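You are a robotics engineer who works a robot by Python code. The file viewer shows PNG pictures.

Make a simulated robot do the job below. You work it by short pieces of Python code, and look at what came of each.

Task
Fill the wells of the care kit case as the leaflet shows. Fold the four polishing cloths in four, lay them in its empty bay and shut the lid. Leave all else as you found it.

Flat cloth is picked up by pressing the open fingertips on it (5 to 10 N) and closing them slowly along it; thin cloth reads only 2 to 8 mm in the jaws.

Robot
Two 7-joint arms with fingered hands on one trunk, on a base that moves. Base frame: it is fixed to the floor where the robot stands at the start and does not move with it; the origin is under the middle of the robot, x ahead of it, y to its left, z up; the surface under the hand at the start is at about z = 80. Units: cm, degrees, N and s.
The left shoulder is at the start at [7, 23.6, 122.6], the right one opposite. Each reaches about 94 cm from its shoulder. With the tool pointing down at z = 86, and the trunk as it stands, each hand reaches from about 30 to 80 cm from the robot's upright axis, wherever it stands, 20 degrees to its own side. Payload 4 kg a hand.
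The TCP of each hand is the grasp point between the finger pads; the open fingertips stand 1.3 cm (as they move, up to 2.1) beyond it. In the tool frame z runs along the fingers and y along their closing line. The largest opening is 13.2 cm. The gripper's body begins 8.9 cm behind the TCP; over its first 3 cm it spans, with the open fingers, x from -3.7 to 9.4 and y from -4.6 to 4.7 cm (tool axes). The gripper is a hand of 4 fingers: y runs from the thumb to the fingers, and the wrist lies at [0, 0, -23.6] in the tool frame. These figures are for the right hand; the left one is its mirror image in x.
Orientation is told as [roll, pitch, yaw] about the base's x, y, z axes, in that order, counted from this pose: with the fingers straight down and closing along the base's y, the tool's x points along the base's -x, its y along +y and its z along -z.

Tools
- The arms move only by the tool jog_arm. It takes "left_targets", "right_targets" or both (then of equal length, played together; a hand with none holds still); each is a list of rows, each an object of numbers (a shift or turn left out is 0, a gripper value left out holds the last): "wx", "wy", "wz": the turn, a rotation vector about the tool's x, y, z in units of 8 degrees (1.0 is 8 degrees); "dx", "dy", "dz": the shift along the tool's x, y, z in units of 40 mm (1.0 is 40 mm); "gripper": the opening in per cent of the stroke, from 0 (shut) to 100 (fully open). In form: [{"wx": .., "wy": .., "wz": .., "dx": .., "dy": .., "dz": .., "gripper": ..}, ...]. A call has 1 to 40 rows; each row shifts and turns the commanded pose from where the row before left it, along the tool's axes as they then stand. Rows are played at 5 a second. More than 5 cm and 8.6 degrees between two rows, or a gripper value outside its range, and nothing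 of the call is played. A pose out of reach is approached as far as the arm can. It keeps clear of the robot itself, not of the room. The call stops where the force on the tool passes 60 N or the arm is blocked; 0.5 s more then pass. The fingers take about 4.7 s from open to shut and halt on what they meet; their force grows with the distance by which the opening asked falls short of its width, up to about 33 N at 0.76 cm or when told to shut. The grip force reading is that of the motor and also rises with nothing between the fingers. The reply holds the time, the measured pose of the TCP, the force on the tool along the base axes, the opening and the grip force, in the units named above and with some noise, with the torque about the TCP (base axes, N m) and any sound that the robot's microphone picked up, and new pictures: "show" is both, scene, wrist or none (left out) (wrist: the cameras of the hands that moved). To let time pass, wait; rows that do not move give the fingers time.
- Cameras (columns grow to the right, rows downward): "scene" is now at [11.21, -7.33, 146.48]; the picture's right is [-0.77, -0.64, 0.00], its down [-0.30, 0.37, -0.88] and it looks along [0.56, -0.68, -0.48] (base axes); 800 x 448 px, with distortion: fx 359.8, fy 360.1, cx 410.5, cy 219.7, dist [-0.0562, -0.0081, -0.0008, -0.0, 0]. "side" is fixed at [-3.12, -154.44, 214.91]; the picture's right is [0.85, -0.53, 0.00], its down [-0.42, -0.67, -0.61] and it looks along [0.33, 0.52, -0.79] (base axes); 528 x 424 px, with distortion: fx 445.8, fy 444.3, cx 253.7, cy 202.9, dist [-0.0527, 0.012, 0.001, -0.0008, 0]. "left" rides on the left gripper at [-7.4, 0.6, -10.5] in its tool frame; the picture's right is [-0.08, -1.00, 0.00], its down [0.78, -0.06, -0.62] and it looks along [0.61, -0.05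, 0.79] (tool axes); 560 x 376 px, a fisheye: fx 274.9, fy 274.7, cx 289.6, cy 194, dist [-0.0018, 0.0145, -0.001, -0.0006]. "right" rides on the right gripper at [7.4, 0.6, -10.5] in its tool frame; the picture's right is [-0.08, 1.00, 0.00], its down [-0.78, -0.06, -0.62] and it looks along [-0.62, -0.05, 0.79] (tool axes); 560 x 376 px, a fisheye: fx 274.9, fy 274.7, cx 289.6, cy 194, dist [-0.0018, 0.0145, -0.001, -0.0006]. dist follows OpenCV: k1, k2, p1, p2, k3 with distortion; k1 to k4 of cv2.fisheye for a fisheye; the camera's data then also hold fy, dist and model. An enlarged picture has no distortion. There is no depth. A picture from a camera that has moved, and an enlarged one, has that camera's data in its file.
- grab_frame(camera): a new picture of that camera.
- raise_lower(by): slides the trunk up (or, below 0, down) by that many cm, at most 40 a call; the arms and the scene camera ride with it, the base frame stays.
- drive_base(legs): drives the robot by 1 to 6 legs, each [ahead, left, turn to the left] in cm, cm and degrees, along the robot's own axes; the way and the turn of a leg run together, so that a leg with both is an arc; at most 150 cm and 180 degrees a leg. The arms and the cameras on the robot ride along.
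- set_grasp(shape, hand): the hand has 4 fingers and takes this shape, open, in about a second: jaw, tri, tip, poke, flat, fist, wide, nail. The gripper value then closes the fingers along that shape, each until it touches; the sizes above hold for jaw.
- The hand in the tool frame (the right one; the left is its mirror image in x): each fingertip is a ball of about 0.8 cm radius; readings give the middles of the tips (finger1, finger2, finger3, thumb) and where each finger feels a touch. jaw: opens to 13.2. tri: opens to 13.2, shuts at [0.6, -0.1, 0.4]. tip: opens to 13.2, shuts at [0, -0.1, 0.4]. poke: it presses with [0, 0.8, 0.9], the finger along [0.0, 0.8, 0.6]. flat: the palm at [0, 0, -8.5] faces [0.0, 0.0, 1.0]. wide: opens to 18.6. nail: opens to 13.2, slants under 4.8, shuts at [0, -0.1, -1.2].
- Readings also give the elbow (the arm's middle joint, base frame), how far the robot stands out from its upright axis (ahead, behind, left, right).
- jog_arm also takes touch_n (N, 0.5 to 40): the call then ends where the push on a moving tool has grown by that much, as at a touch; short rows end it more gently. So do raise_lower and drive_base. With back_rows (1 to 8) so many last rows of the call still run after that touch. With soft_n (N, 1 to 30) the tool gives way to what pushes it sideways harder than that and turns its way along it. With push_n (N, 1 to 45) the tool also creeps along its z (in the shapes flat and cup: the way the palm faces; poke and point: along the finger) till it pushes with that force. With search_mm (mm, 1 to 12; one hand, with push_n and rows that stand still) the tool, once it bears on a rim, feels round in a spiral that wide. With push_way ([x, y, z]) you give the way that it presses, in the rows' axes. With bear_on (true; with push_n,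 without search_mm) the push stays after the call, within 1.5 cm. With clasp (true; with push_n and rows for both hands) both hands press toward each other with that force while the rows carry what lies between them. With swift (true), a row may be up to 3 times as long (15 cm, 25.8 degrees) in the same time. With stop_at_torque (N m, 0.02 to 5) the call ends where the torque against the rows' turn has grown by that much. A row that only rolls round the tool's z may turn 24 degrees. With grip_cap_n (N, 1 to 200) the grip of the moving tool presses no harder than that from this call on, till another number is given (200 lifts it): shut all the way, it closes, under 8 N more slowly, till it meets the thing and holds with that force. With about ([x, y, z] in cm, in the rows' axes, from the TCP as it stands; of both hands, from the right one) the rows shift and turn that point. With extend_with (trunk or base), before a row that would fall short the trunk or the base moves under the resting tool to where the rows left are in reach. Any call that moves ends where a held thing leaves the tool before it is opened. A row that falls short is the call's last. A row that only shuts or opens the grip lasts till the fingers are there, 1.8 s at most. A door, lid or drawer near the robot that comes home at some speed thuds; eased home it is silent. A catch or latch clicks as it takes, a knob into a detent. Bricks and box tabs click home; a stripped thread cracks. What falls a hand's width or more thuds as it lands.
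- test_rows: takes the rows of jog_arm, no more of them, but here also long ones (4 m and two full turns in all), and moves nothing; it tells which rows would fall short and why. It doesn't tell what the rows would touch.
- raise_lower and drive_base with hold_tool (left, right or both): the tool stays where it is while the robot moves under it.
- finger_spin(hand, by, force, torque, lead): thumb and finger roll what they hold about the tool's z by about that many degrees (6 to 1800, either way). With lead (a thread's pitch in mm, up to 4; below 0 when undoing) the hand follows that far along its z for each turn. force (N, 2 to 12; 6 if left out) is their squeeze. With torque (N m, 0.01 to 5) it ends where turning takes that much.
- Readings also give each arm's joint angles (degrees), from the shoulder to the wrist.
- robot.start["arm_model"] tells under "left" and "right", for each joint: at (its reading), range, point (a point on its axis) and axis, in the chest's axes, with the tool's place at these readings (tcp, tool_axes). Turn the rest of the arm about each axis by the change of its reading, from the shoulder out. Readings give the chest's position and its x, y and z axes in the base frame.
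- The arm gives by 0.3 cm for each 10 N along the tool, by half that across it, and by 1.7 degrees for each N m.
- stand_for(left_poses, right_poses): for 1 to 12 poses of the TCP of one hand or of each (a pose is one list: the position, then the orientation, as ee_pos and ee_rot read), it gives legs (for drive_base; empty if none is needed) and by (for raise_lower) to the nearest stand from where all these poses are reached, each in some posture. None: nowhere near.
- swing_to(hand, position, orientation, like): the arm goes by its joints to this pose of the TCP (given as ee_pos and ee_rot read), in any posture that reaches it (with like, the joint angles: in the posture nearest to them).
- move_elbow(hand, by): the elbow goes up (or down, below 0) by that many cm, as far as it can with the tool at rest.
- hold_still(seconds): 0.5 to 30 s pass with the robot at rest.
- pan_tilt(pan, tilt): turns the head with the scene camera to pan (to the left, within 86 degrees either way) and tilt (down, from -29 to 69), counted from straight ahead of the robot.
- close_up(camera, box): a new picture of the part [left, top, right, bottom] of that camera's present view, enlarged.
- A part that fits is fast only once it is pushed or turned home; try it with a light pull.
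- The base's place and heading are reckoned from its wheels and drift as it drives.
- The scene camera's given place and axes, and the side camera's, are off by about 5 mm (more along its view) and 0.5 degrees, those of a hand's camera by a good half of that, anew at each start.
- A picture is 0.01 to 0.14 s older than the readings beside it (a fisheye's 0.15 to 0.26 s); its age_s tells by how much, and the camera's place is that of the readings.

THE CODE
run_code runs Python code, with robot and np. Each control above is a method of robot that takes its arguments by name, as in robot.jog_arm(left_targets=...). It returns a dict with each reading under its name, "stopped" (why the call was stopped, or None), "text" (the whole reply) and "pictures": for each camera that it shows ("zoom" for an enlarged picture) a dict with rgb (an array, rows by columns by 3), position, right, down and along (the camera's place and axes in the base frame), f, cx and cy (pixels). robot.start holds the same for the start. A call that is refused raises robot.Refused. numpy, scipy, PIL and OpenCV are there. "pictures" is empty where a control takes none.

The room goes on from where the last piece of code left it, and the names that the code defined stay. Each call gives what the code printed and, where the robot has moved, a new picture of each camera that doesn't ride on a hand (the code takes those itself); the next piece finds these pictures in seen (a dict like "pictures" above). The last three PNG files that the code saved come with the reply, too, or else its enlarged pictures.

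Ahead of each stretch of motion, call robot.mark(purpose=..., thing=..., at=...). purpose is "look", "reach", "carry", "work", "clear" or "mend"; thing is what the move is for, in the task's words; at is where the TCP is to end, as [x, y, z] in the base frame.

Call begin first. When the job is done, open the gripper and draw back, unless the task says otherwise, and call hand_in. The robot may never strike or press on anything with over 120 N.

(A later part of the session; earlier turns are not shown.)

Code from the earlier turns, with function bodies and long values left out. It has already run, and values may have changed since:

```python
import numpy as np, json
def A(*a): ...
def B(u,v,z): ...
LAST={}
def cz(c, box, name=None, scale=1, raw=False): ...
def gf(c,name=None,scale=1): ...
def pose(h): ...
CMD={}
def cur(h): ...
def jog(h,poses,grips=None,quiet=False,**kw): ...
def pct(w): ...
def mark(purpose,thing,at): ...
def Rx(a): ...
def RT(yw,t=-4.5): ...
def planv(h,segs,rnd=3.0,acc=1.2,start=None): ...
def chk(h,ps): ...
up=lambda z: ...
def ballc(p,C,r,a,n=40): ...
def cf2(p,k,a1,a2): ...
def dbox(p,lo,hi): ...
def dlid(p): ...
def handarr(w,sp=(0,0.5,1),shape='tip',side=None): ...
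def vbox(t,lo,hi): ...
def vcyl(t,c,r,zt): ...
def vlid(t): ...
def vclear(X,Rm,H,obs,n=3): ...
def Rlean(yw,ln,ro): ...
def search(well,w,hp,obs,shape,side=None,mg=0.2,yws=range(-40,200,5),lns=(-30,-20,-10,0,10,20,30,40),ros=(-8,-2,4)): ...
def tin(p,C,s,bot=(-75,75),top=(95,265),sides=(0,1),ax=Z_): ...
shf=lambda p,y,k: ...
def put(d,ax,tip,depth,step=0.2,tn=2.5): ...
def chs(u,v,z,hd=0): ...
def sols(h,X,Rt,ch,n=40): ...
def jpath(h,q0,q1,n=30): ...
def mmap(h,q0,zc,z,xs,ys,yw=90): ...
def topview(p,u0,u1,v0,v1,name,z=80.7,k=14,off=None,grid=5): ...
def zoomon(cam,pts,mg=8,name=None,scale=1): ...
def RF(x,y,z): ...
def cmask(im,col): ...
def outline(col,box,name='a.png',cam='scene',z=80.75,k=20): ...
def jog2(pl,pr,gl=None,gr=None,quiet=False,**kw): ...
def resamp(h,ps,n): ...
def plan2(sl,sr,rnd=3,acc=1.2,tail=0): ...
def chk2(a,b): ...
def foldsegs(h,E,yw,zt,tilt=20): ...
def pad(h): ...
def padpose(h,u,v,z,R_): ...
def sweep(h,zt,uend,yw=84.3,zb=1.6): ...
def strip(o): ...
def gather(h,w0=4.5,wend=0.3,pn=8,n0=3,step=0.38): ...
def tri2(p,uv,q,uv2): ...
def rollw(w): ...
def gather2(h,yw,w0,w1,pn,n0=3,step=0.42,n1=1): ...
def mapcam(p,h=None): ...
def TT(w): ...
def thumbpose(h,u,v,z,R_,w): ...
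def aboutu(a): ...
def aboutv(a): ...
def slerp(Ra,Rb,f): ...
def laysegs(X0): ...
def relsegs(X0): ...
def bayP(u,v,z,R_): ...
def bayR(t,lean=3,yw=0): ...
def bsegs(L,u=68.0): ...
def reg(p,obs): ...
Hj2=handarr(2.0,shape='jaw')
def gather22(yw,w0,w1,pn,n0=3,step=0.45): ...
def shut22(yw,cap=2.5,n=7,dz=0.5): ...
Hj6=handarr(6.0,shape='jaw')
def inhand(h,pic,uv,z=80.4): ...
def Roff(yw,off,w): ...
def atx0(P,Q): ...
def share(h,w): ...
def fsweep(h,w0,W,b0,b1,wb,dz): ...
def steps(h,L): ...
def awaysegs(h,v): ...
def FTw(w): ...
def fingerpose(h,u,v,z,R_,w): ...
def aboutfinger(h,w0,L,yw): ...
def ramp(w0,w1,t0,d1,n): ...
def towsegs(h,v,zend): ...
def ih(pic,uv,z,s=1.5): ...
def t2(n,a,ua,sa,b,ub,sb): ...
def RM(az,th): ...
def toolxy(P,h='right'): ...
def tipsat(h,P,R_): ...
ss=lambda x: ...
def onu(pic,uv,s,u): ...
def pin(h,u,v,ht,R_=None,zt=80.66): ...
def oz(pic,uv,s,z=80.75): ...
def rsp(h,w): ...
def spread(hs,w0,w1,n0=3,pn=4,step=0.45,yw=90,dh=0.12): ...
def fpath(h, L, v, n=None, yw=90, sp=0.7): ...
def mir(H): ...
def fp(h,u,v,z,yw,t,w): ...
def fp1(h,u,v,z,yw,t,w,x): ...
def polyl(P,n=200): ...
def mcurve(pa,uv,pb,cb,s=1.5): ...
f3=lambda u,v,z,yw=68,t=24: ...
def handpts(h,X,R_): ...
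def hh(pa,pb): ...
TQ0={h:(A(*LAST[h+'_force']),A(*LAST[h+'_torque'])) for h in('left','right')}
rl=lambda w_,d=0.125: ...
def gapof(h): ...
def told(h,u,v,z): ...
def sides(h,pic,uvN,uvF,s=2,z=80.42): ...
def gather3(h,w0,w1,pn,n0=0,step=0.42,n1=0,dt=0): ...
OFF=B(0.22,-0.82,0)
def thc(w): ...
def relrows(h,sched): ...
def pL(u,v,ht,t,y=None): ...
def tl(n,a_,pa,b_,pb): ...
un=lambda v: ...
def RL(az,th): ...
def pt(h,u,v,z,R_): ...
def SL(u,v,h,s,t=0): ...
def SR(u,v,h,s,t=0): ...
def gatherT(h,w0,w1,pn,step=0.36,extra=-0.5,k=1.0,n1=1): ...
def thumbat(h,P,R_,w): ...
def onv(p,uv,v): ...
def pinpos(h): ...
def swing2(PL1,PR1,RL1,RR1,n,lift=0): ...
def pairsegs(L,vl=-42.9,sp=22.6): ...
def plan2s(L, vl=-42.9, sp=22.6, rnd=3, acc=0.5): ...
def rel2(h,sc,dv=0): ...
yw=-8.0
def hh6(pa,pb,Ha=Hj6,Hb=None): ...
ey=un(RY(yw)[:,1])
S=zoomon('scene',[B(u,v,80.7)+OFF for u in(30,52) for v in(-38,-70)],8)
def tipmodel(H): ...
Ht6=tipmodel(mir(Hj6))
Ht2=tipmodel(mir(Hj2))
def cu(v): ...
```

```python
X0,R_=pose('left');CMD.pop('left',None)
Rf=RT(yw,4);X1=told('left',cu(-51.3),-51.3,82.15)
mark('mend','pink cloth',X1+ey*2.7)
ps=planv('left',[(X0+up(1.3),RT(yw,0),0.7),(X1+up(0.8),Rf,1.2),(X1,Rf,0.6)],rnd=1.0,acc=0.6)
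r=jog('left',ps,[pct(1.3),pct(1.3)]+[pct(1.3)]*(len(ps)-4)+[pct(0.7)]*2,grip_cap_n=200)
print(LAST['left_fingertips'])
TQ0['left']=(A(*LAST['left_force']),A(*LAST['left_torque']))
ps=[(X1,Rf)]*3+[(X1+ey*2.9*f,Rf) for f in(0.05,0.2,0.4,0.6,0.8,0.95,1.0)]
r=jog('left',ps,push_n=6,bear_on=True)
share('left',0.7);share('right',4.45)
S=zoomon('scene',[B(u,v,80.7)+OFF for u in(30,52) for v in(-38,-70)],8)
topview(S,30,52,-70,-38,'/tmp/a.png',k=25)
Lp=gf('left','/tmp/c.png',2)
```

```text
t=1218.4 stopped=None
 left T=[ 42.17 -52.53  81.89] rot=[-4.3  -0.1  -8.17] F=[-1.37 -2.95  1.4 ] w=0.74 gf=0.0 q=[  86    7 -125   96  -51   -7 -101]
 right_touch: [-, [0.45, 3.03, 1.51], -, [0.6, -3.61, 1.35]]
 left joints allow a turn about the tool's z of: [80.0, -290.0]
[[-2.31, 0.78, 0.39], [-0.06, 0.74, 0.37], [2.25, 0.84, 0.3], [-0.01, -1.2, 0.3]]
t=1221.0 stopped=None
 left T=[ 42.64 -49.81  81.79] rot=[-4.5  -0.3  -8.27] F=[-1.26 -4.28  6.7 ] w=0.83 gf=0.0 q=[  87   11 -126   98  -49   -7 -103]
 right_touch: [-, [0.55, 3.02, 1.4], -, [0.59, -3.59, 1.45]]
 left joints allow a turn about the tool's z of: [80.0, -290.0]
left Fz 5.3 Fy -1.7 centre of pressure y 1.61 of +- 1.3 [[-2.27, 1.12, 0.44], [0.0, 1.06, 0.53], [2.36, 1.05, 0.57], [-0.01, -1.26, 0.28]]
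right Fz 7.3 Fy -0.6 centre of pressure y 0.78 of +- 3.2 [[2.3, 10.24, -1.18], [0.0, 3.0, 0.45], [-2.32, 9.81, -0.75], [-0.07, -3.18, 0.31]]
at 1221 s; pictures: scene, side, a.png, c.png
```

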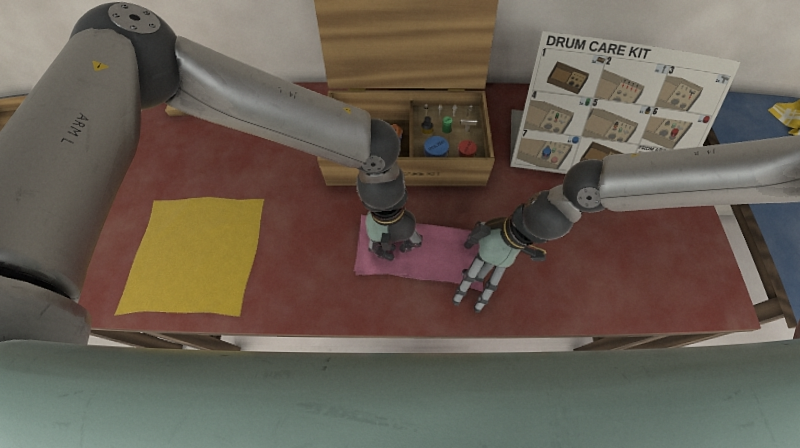

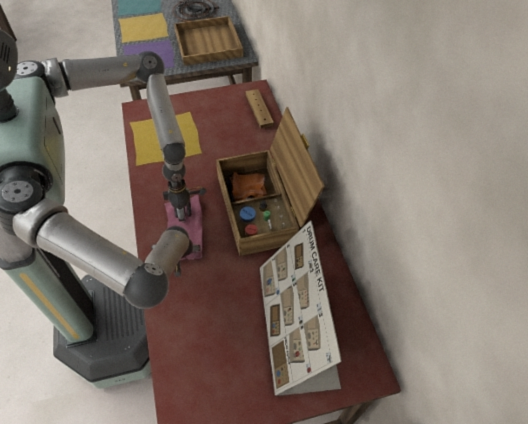

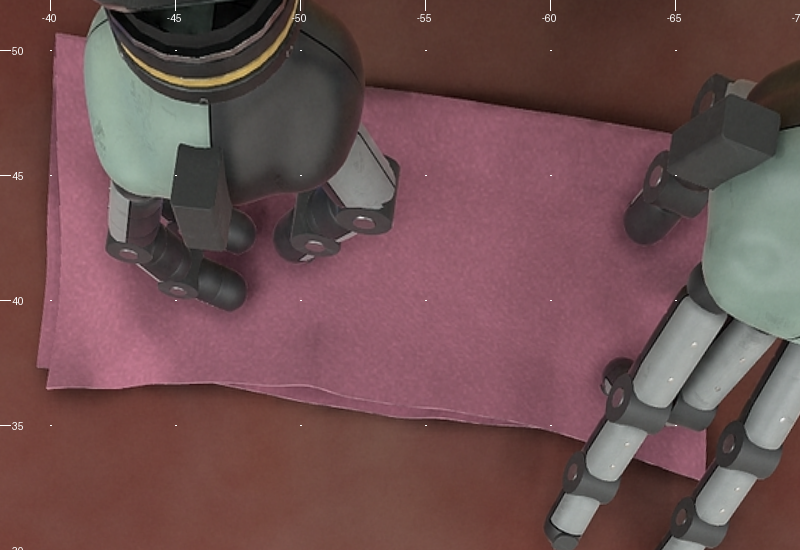

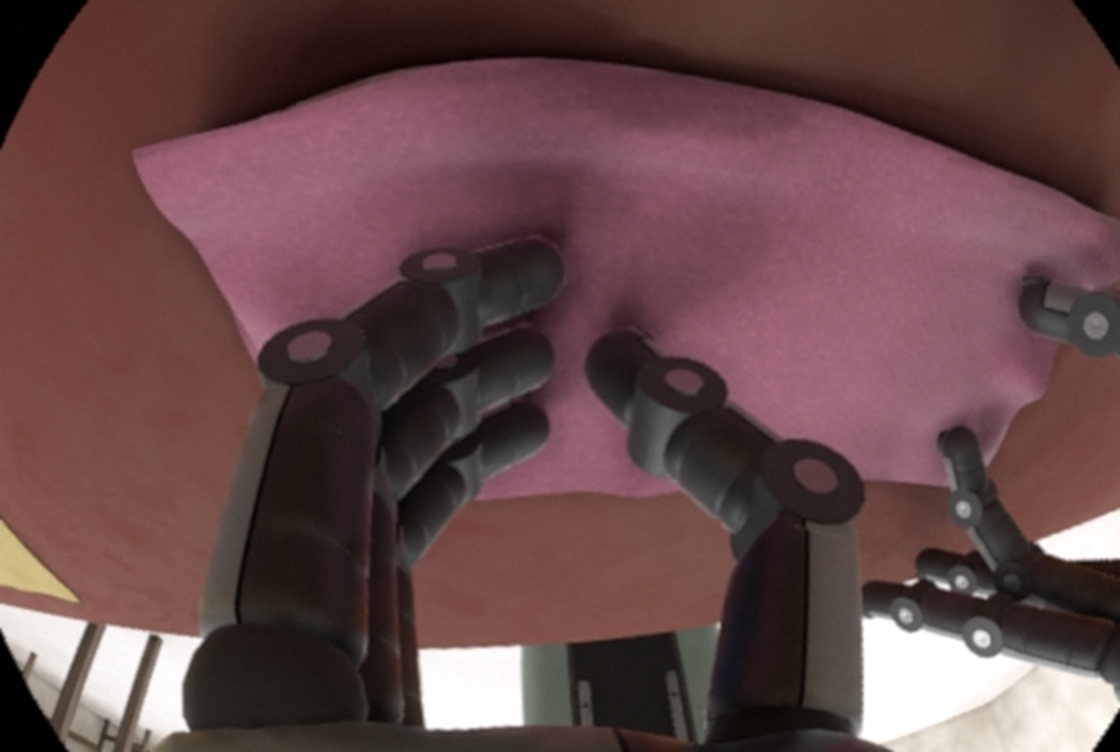

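```python
Xr,Rr_=pose('right');CMD.pop('right',None)
Ran=RM(-8,31)@Rx(0.2);Xan=tipsat('right',B(41.1,-57.0,82.0),Ran)
mark('reach','pink cloth',Xan)
ps=planv('right',[(Xr+up(1.9),Rr_,0.9),(Xan+up(1.3),Ran,1.5),(Xan,Ran,0.6)],rnd=1.2,acc=0.6)
print(chk('right',ps),min(hh6(cur('left'),b,Hj2,Ht6) for b in ps))
r=jog('right',ps)
TQ0['right']=(A(*LAST['right_force']),A(*LAST['right_torque']))
pw=[float(x) for x in Ran.T@A(0,0,-1)]
mark('work','pink cloth',Xan-up(.3))
r=jog('right',[(Xan,Ran)]*4,push_n=8,push_way=pw,bear_on=True)
share('right',4.45);share('left',0.7)
S=zoomon('scene',[B(u,v,80.7)+OFF for u in(30,52) for v in(-38,-70)],8)
topview(S,30,52,-70,-38,'/tmp/a.png',k=25)
Lp=gf('left','/tmp/c.png',2)
Rr=gf('right','/tmp/b.png',2)
```

```text
True (4.33, 'tPIP', 'tDIP')
t=1223.6 stopped=None
 right T=[ 41.07 -58.65  81.63] rot=[  0.   -30.9   82.03] F=[0.17 0.79 0.3 ] w=4.51 gf=0.0 q=[  74   42 -120  109  -25  -11  -29]
 right joints allow a turn about the tool's z of: [210.0, -150.0]
t=1224.8 stopped=None
 right T=[ 41.19 -58.64  81.59] rot=[ -0.5  -31.    82.13] F=[-0.88 -1.54 10.9 ] w=4.45 gf=0.0 q=[  74   42 -120  109  -24  -11  -29]
 right_touch: [-, -, -, [0.6, -3.48, 1.38]]
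 right joints allow a turn about the tool's z of: [220.0, -150.0]
right Fz 10.6 Fy 0.6 centre of pressure y -1.42 of +- 3.2 [[2.3, 10.24, -1.18], [-0.01, 3.1, 0.51], [-2.32, 9.81, -0.75], [0.06, -3.18, 0.4]]
left Fz 3.0 Fy 3.6 centre of pressure y -0.58 of +- 1.3 [[-2.35, 1.17, 0.43], [-0.02, 1.17, 0.59], [2.29, 1.16, 0.57], [-0.01, -1.26, 0.28]]
at 1225 s; pictures: scene, side, a.png, c.png, b.png
```

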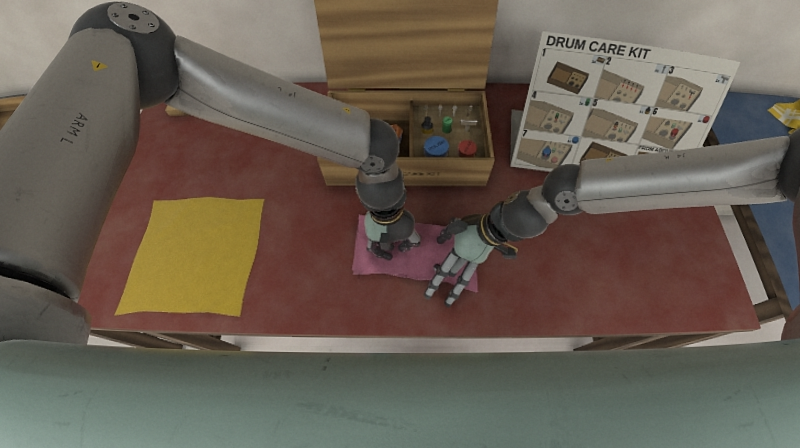

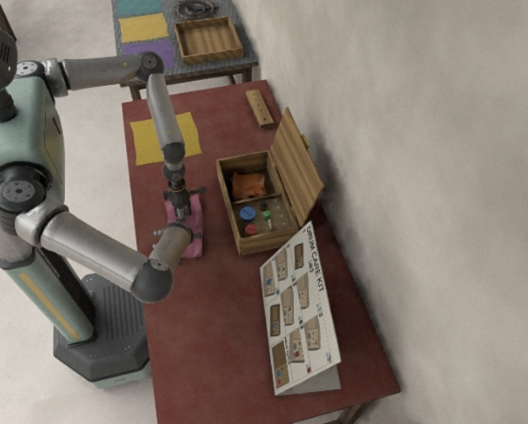

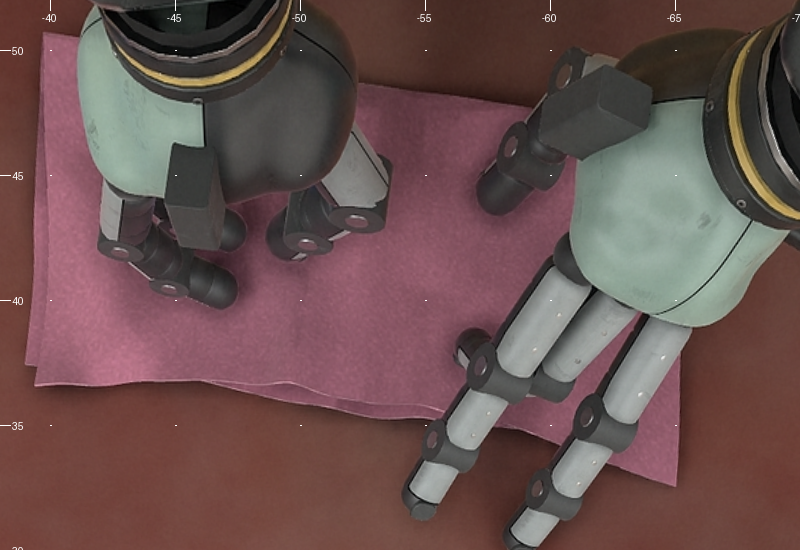

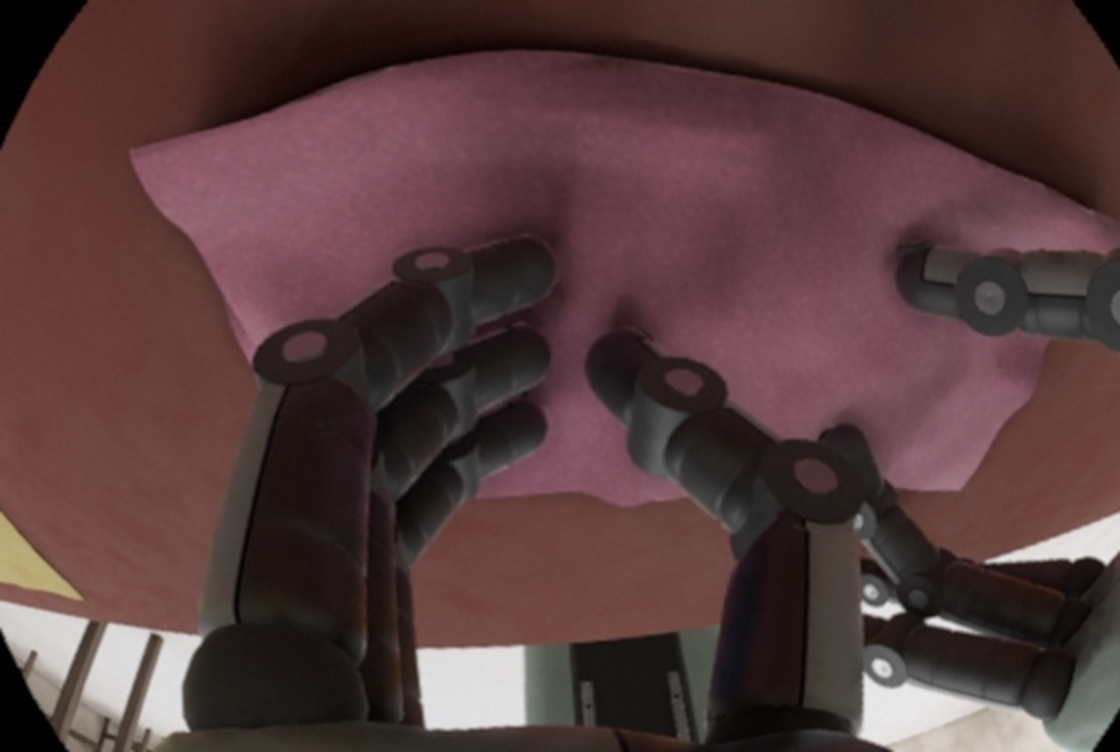

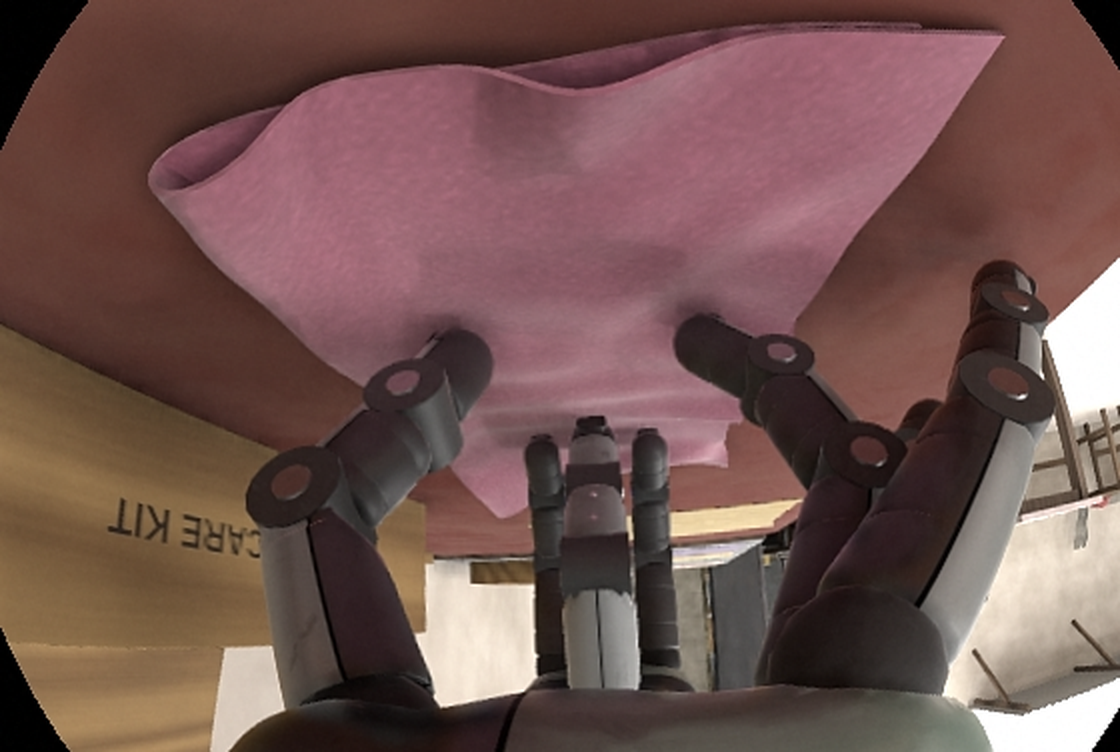

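```python
Xr,Rr_=pose('right');CMD.pop('right',None)
Ran=RM(-8,31)@Rx(0.6);Xan=Xr+ey*0.95+up(0.15)
ps=[(Xr+up(0.5),Rr_),(Xr+up(0.8)+ey*0.3,Ran),(Xr+up(0.7)+ey*0.8,Ran),(Xan+up(0.15),Ran)]
r=jog('right',ps,quiet=True)
r=jog('right',[(Xan,Ran)]*4,push_n=8,push_way=pw,bear_on=True)
share('right',4.45)
X0,R_=pose('left');CMD.pop('left',None);Rf=RT(yw,2.5)
mark('work','pink cloth',X0-ey*4.2)
ps=[(X0-ey*2.2*f,Rf) for f in(0.0,0.08,0.25,0.45,0.65,0.82,0.95,1.0)]
print(hh6((X0-ey*4.2,Rf),pose('right'),Hj2,Ht6))
r=jog('left',ps,push_n=7,bear_on=True)
S=zoomon('scene',[B(u,v,80.7)+OFF for u in(30,52) for v in(-38,-70)],8)
topview(S,30,52,-70,-38,'/tmp/a.png',k=25)
Lp=gf('left','/tmp/c.png',2)
Rr=gf('right','/tmp/b.png',2)
```

```text
t=1227.0 stopped=None
 right T=[ 41.28 -57.74  81.57] rot=[ -0.7  -30.7   82.13] F=[-0.83 -0.68  8.6 ] w=4.54 gf=0.0 q=[  73   41 -119  109  -25  -12  -28]
 right_touch: [-, [0.51, 3.13, 1.35], -, [0.58, -3.55, 1.33]]
 right joints allow a turn about the tool's z of: [220.0, -150.0]
right Fz 8.3 Fy 0.7 centre of pressure y -0.43 of +- 3.2 [[2.3, 10.24, -1.18], [0.04, 3.14, 0.44], [-2.32, 9.81, -0.75], [-0.05, -3.21, 0.45]]
(1.7, 'tl3', 'wrist')
t=1229.1 stopped=None
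 left T=[ 42.39 -51.6   81.82] rot=[-2.5   0.   -7.67] F=[-0.48  2.16  6.8 ] w=0.8 gf=0.1 q=[  86    7 -125   96  -52   -6 -100]
 right_touch: [-, [0.48, 2.98, 1.38], -, [0.64, -3.56, 1.39]]
 left joints allow a turn about the tool's z of: [80.0, -290.0]
at 1229 s; pictures: scene, side, a.png, c.png, b.png
```

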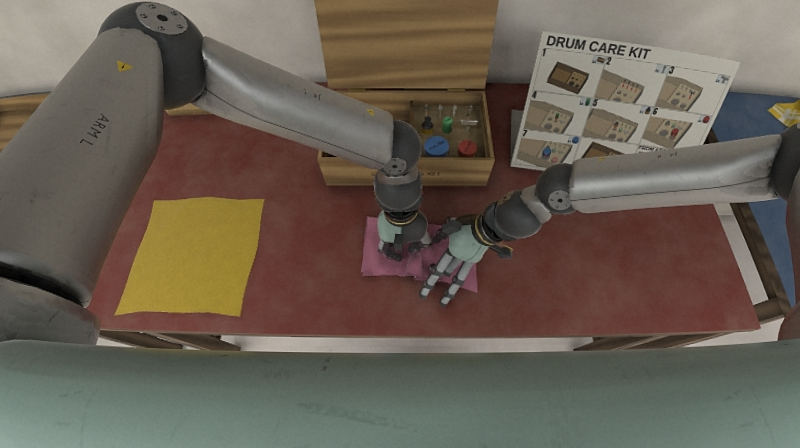

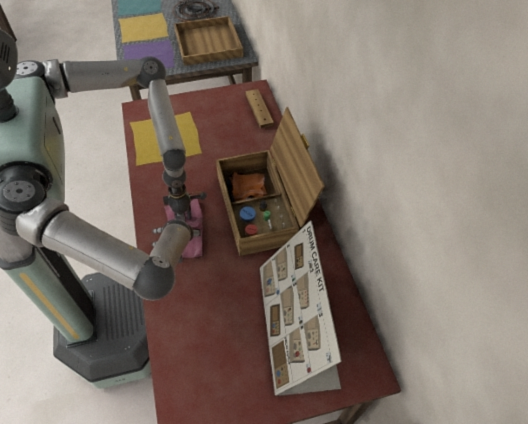

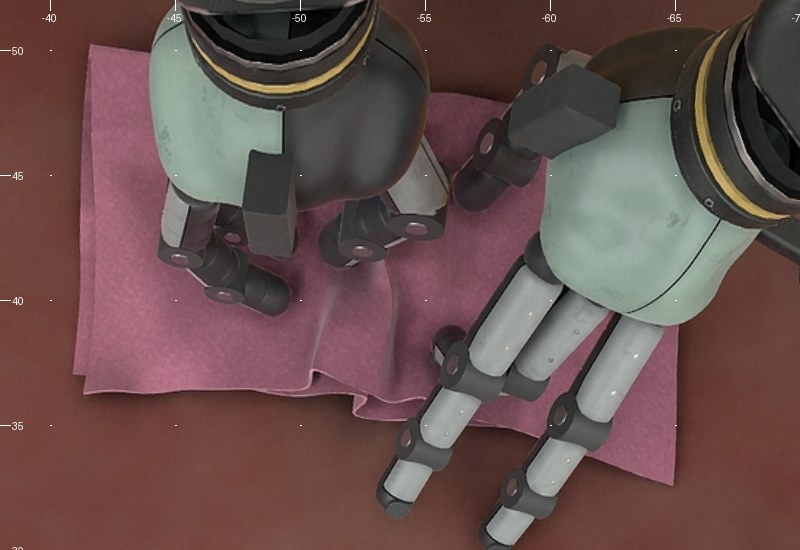

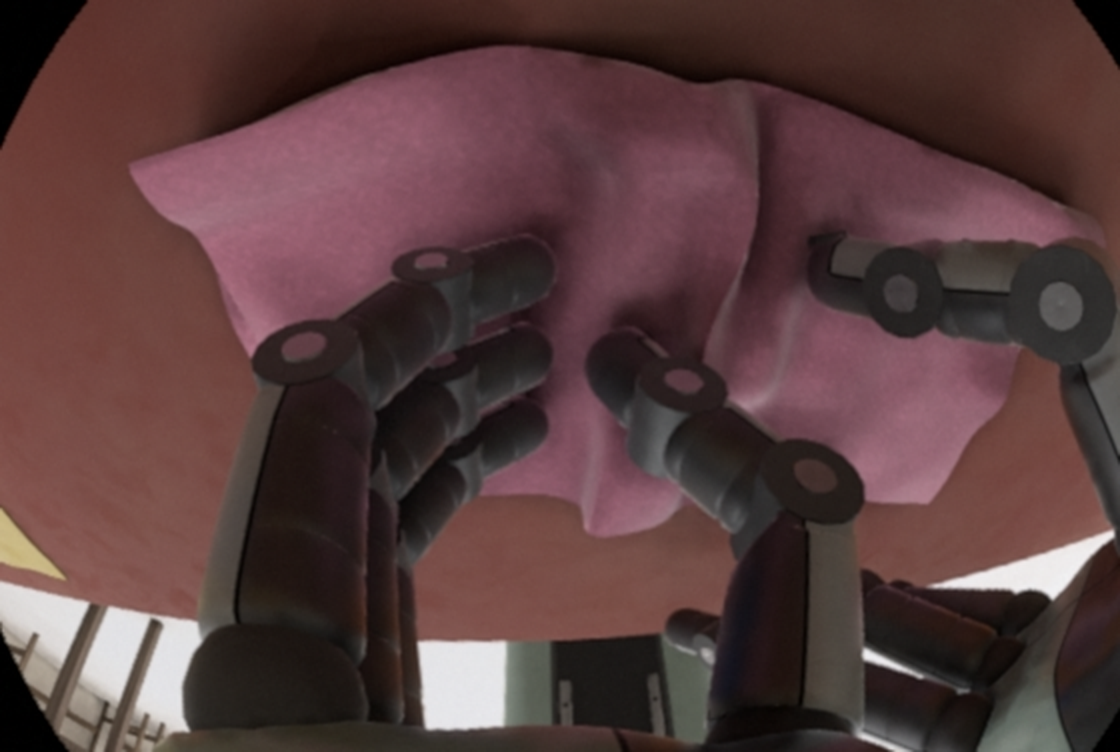

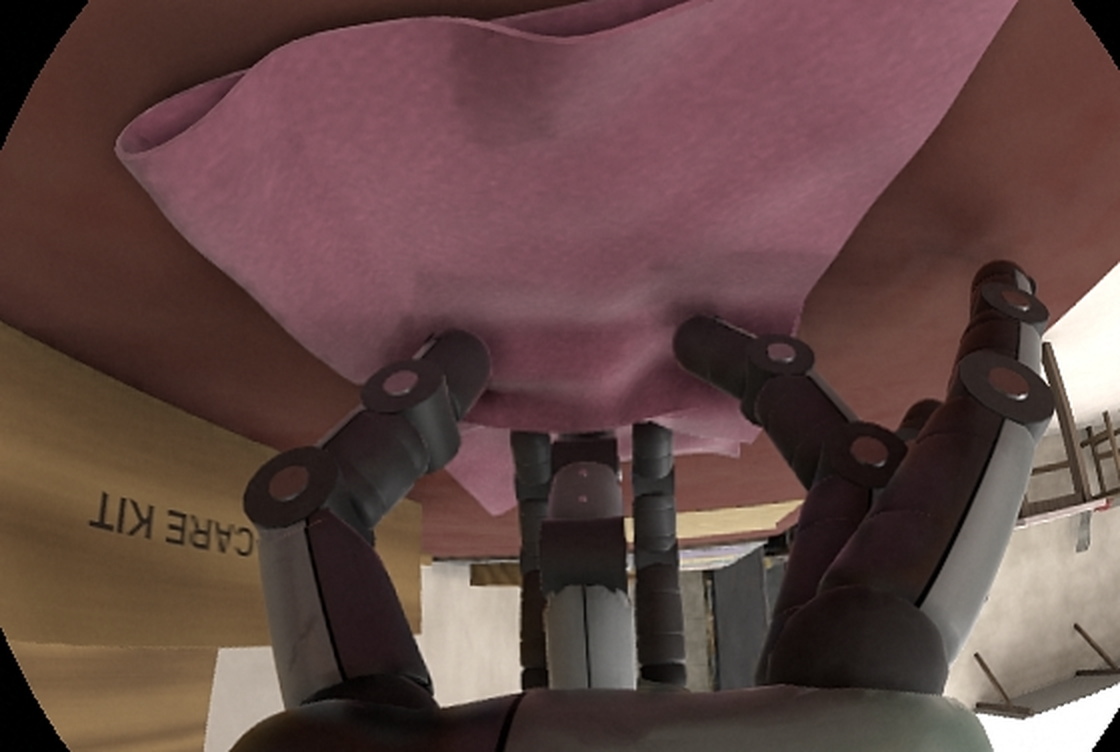

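```python
X0,R_=pose('left');CMD.pop('left',None)
ps=[(X0-ey*2.2*f,Rf) for f in(0.08,0.25,0.45,0.65,0.82,0.95,1.0)]
print(hh6((X0-ey*2.2,Rf),pose('right'),Hj2,Ht6))
r=jog('left',ps,push_n=7,bear_on=True)
S2=zoomon('scene',[B(u,v,80.7)+OFF for u in(33,45) for v in(-44,-62)],3,'/tmp/a.png')
L2=cz('left',[200,20,440,290],'/tmp/c.png')
R2_=cz('right',[200,130,400,270],'/tmp/b.png')
```

```text
(1.6, 'tl3', 'wrist')
t=1231.0 stopped=None
 left T=[ 42.11 -53.78  81.83] rot=[-2.4   0.2  -8.07] F=[-0.91  2.54  5.8 ] w=0.61 gf=0.1 q=[  86    4 -124   93  -54   -6  -99]
 right_touch: [-, -, -, [0.64, -3.51, 1.4]]
 left joints allow a turn about the tool's z of: [80.0, -290.0]
at 1231 s; pictures: scene, side, a.png, c.png, b.png
```

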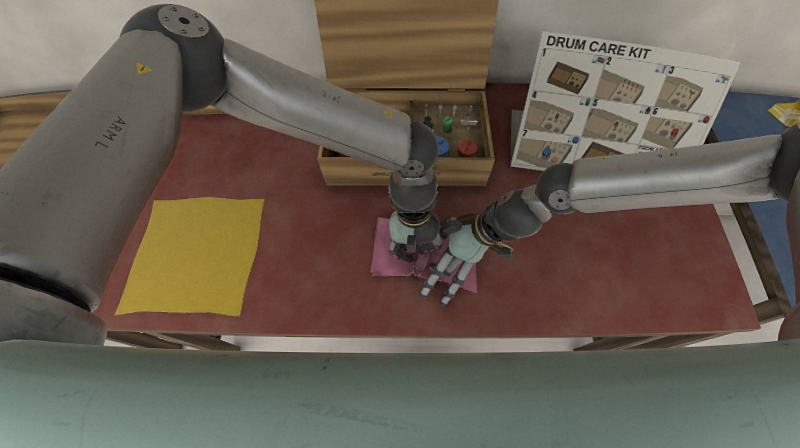

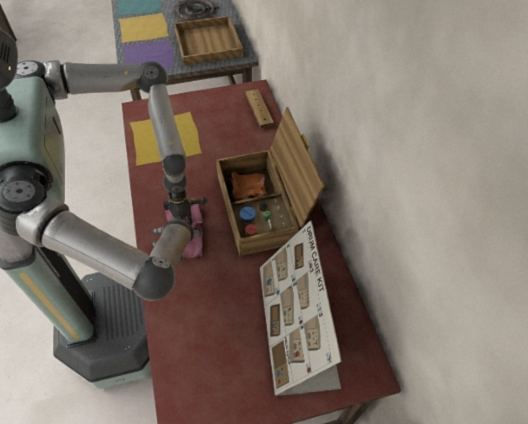

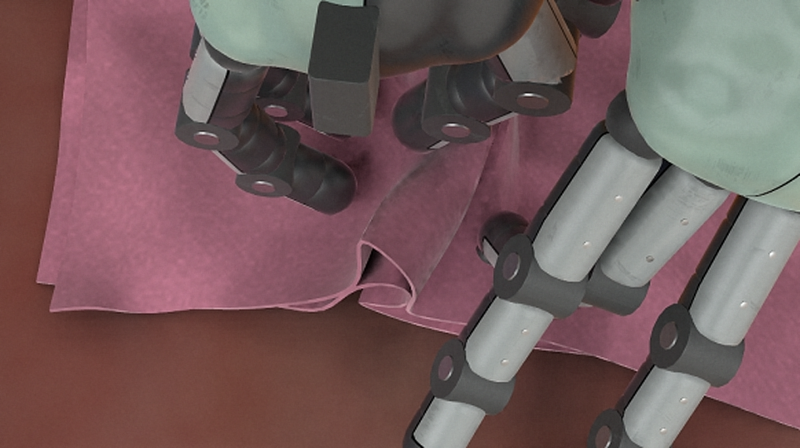

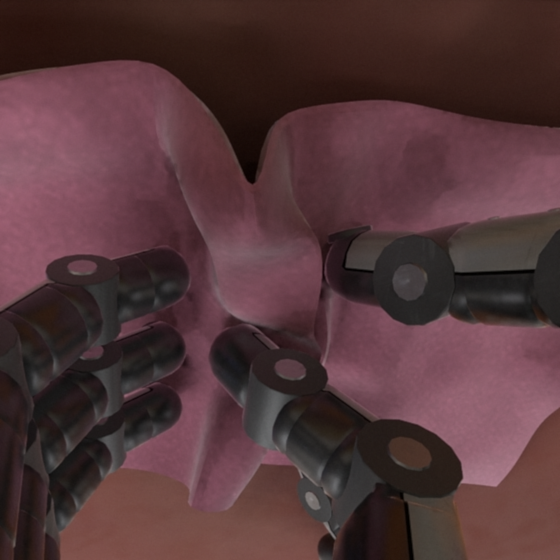

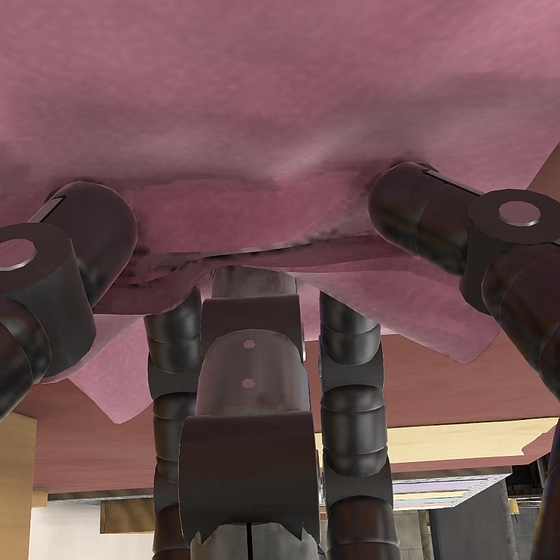

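```python
X0,R_=pose('left');CMD.pop('left',None);Xr,Rr_=pose('right');CMD.pop('right',None)
Rh=RT(yw,-1.5);Xh=told('left',43.0,-54.2,86.0)
mark('reach','pink cloth ridge',Xh-up(4))
pl=planv('left',[(X0+up(1.6)+ey*0.5,R_,0.7),(Xh+ey*0.6,Rh,1.0)],rnd=1.2,acc=0.5,start=(X0,R_))
pr=planv('right',[(Xr+up(1.5)-ey*1.0,Rr_,0.8),(Xr+up(5)-ey*11,RM(-8,31),2.2)],rnd=1.5,acc=0.7,start=(Xr,Rr_))
n=max(len(pl),len(pr));pl=pl+[pl[-1]]*(n-len(pl));pr=pr+[pr[-1]]*(n-len(pr))
print(n,[hh6(a,b,Hj2,Ht6)[0] for a,b in zip(pl,pr)])
gl=[None]*4+[pct(min(1.3+0.5*i,3.6)) for i in range(n-4)]
r=jog2(pl,pr,gl,[None]*n)
S2=zoomon('scene',[B(u,v,80.7)+OFF for u in(33,50) for v in(-42,-66)],3,'/tmp/a.png')
Lp=gf('left','/tmp/c.png',2)
Rr=gf('right','/tmp/b.png',2)
```

```text
10 [1.98, 2.45, 2.68, 3.01, 3.55, 4.61, 5.96, 7.12, 7.89, 8.23]
t=1233.5 stopped=None
 left T=[ 43.51 -54.66  85.76] rot=[ 1.3   0.3  -8.07] F=[-0.53  0.67  0.5 ] w=3.42 gf=0.0 q=[  90    0 -122   92  -60   -1  -96]
 right T=[ 39.78 -68.64  86.31] rot=[  0.3  -30.8   82.03] F=[ 0.26  0.5  -0.3 ] w=4.48 gf=0.0 q=[  82   60 -122  118  -29   -4  -36]
 left joints allow a turn about the tool's z of: [90.0, -280.0]
 right joints allow a turn about the tool's z of: [210.0, -140.0]
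at 1234 s; pictures: scene, side, a.png, c.png, b.png
```

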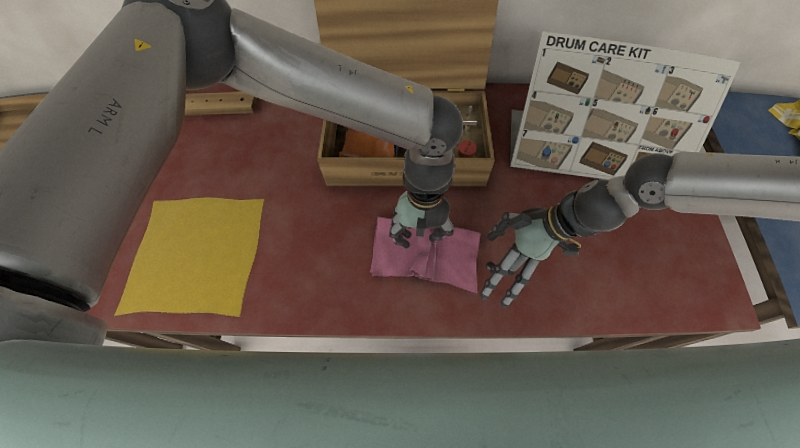

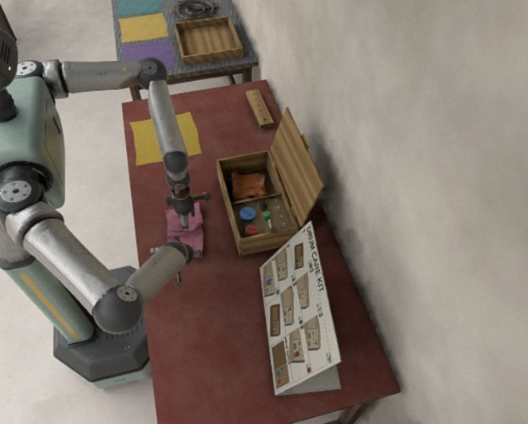

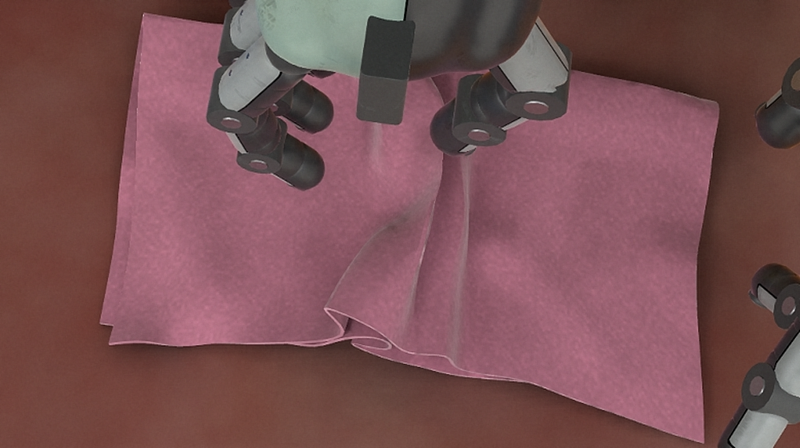

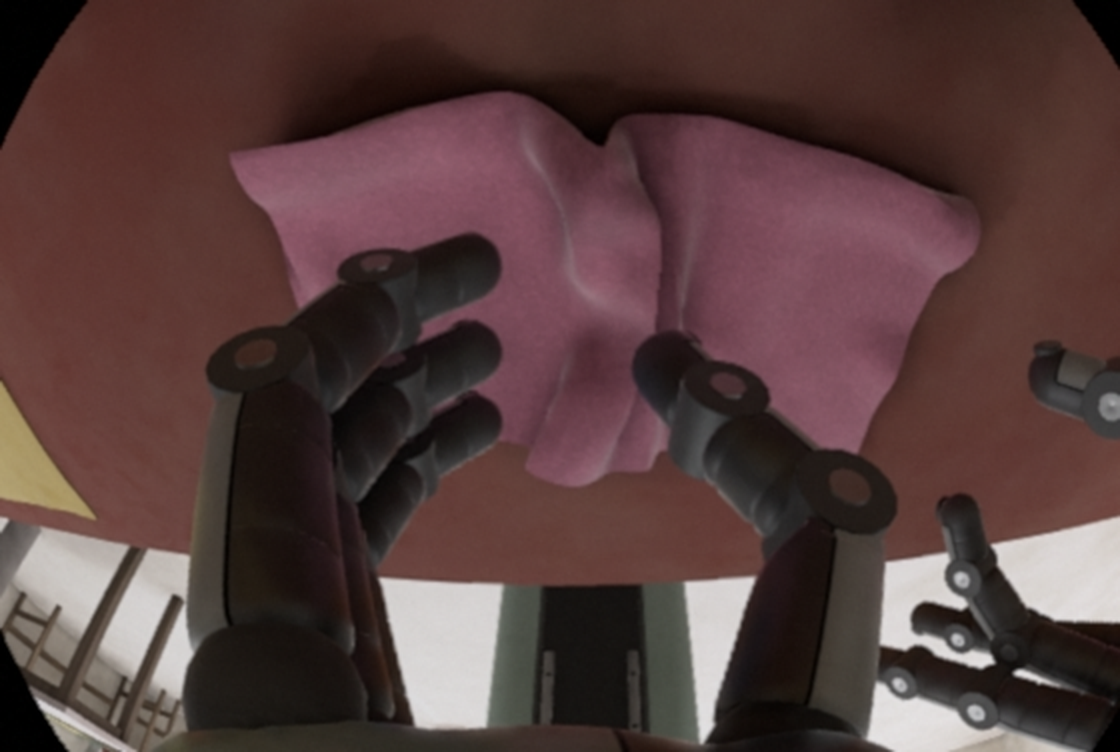

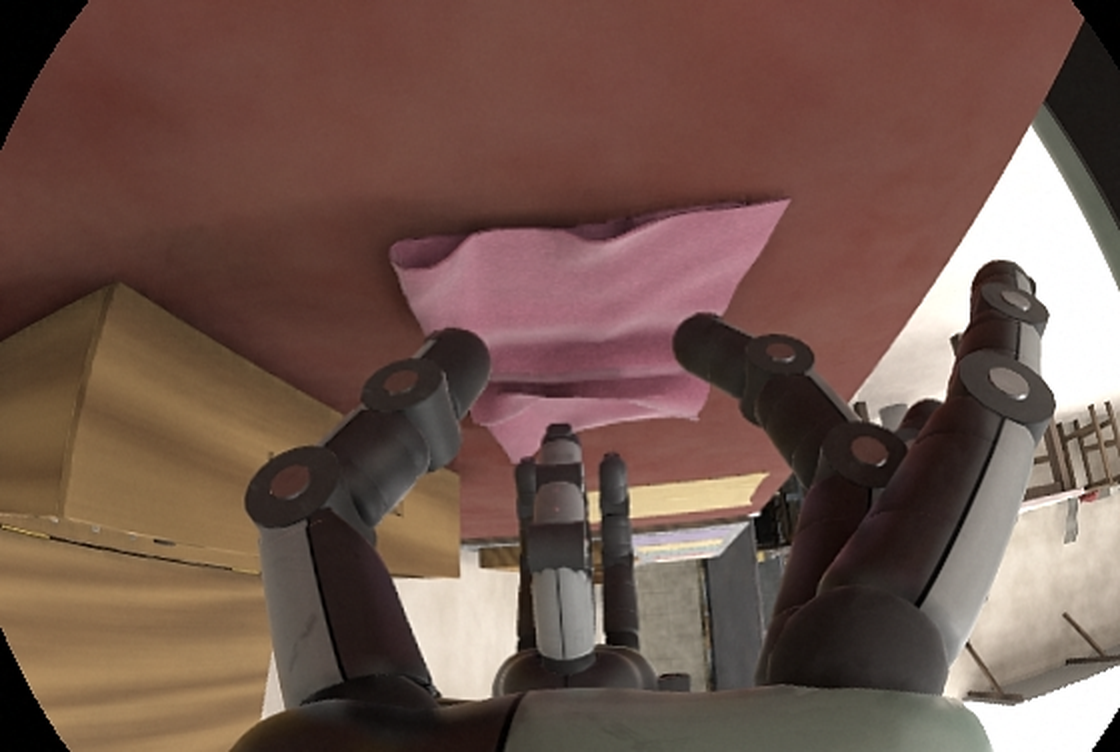

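```python
R2_=cz('right',[220,165,370,235],'/tmp/b.png')
L2=cz('left',[230,40,370,250],'/tmp/c.png')
Z2=zoomon('side',[B(u,v,z)+OFF for u in(34,50) for v in(-48,-60) for z in (80.7,84)],1,'/tmp/a.png')
```

```text
at 1234 s; pictures: b.png, c.png, a.png
```

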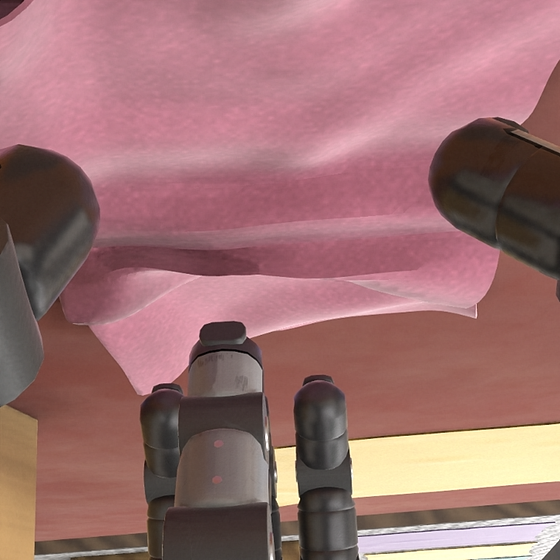

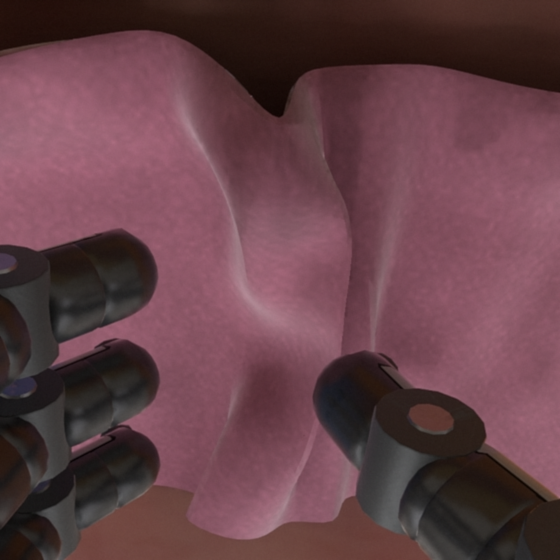

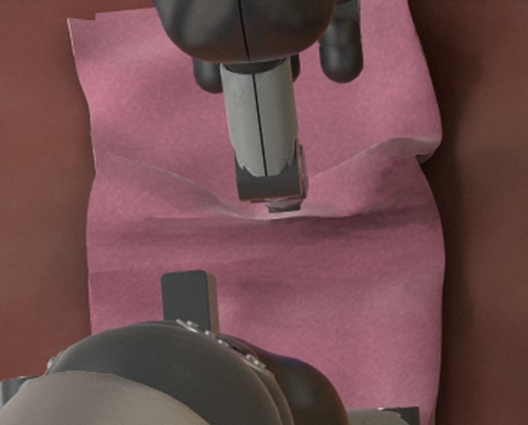

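```python
Ran=RM(-8,29)@Rx(0.6);Xan=tipsat('right',B(40.7,-60.5,82.1),Ran)
Rf=RT(yw,9);X1=told('left',42.6,-52.6,82.75)
mark('mend','pink cloth',X1+ey*4.1)
pl=planv('left',[(X1+up(1.5),Rf,1.0),(X1,Rf,0.7)],rnd=1.2,acc=0.5)
pr=planv('right',[(Xan+up(1.5)-ey*0.6,Ran,1.8),(Xan,Ran,0.7)],rnd=1.5,acc=0.6)
n=max(len(pl),len(pr));pl=pl+[pl[-1]]*(n-len(pl));pr=pr+[pr[-1]]*(n-len(pr))
m_=min(hh6(a,b,Hj6,Ht6) for a,b in zip(pl,pr));print(n,m_);assert m_[0]>1.2
r=jog2(pl,pr,[pct(min(3.6+0.45*(i+1),5.4)) for i in range(n)],[None]*n,grip_cap_n=200)
TQ0['right']=(A(*LAST['right_force']),A(*LAST['right_torque']))
pw=[float(x) for x in Ran.T@A(0,0,-1)]
r=jog('right',[(Xan,Ran)]*4,push_n=8,push_way=pw,bear_on=True,quiet=True);share('right',4.5)
ps=[(X1,Rf)]*3+[(X1+ey*4.2*f,Rf) for f in(0.04,0.15,0.32,0.5,0.68,0.85,0.96,1.0)]
r=jog('left',ps,push_n=6)
S=zoomon('scene',[B(u,v,80.7)+OFF for u in(30,52) for v in(-37,-69)],8)
topview(S,30,52,-69,-37,'/tmp/a.png',k=25)
Lp=gf('left','/tmp/c.png',2)
```

```text
10 (3.72, 'ttip', 'ttip')
t=1235.8 stopped=None
 left T=[ 42.96 -53.67  82.44] rot=[-9.1   0.   -8.17] F=[-0.6   0.23  0.3 ] w=5.28 gf=0.1 q=[  86   10 -123   96  -48   -6 -104]
 right T=[ 40.76 -62.01  81.81] rot=[ -0.2  -28.7   81.73] F=[ 0.2   0.38 -0.2 ] w=4.48 gf=0.0 q=[  76   46 -121  111  -26  -11  -30]
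 left joints allow a turn about the tool's z of: [80.0, -290.0]
 right joints allow a turn about the tool's z of: [210.0, -150.0]
right Fz 8.6 Fy 0.4 centre of pressure y -1.72 of +- 3.2 [[2.3, 10.24, -1.18], [-0.02, 3.09, 0.53], [-2.32, 9.81, -0.75], [0.01, -3.14, 0.44]]
t=1239.5 stopped=None
 left T=[ 43.53 -49.8   82.3 ] rot=[-8.8  -0.2  -8.27] F=[-0.7  -2.43  9.9 ] w=5.34 gf=0.0 q=[  86   15 -125   99  -46   -6 -108]
 right_touch: [-, [0.54, 3.02, 1.6], -, [0.66, -3.6, 1.38]]
 left joints allow a turn about the tool's z of: [70.0, -300.0]
at 1240 s; pictures: scene, side, a.png, c.png
```

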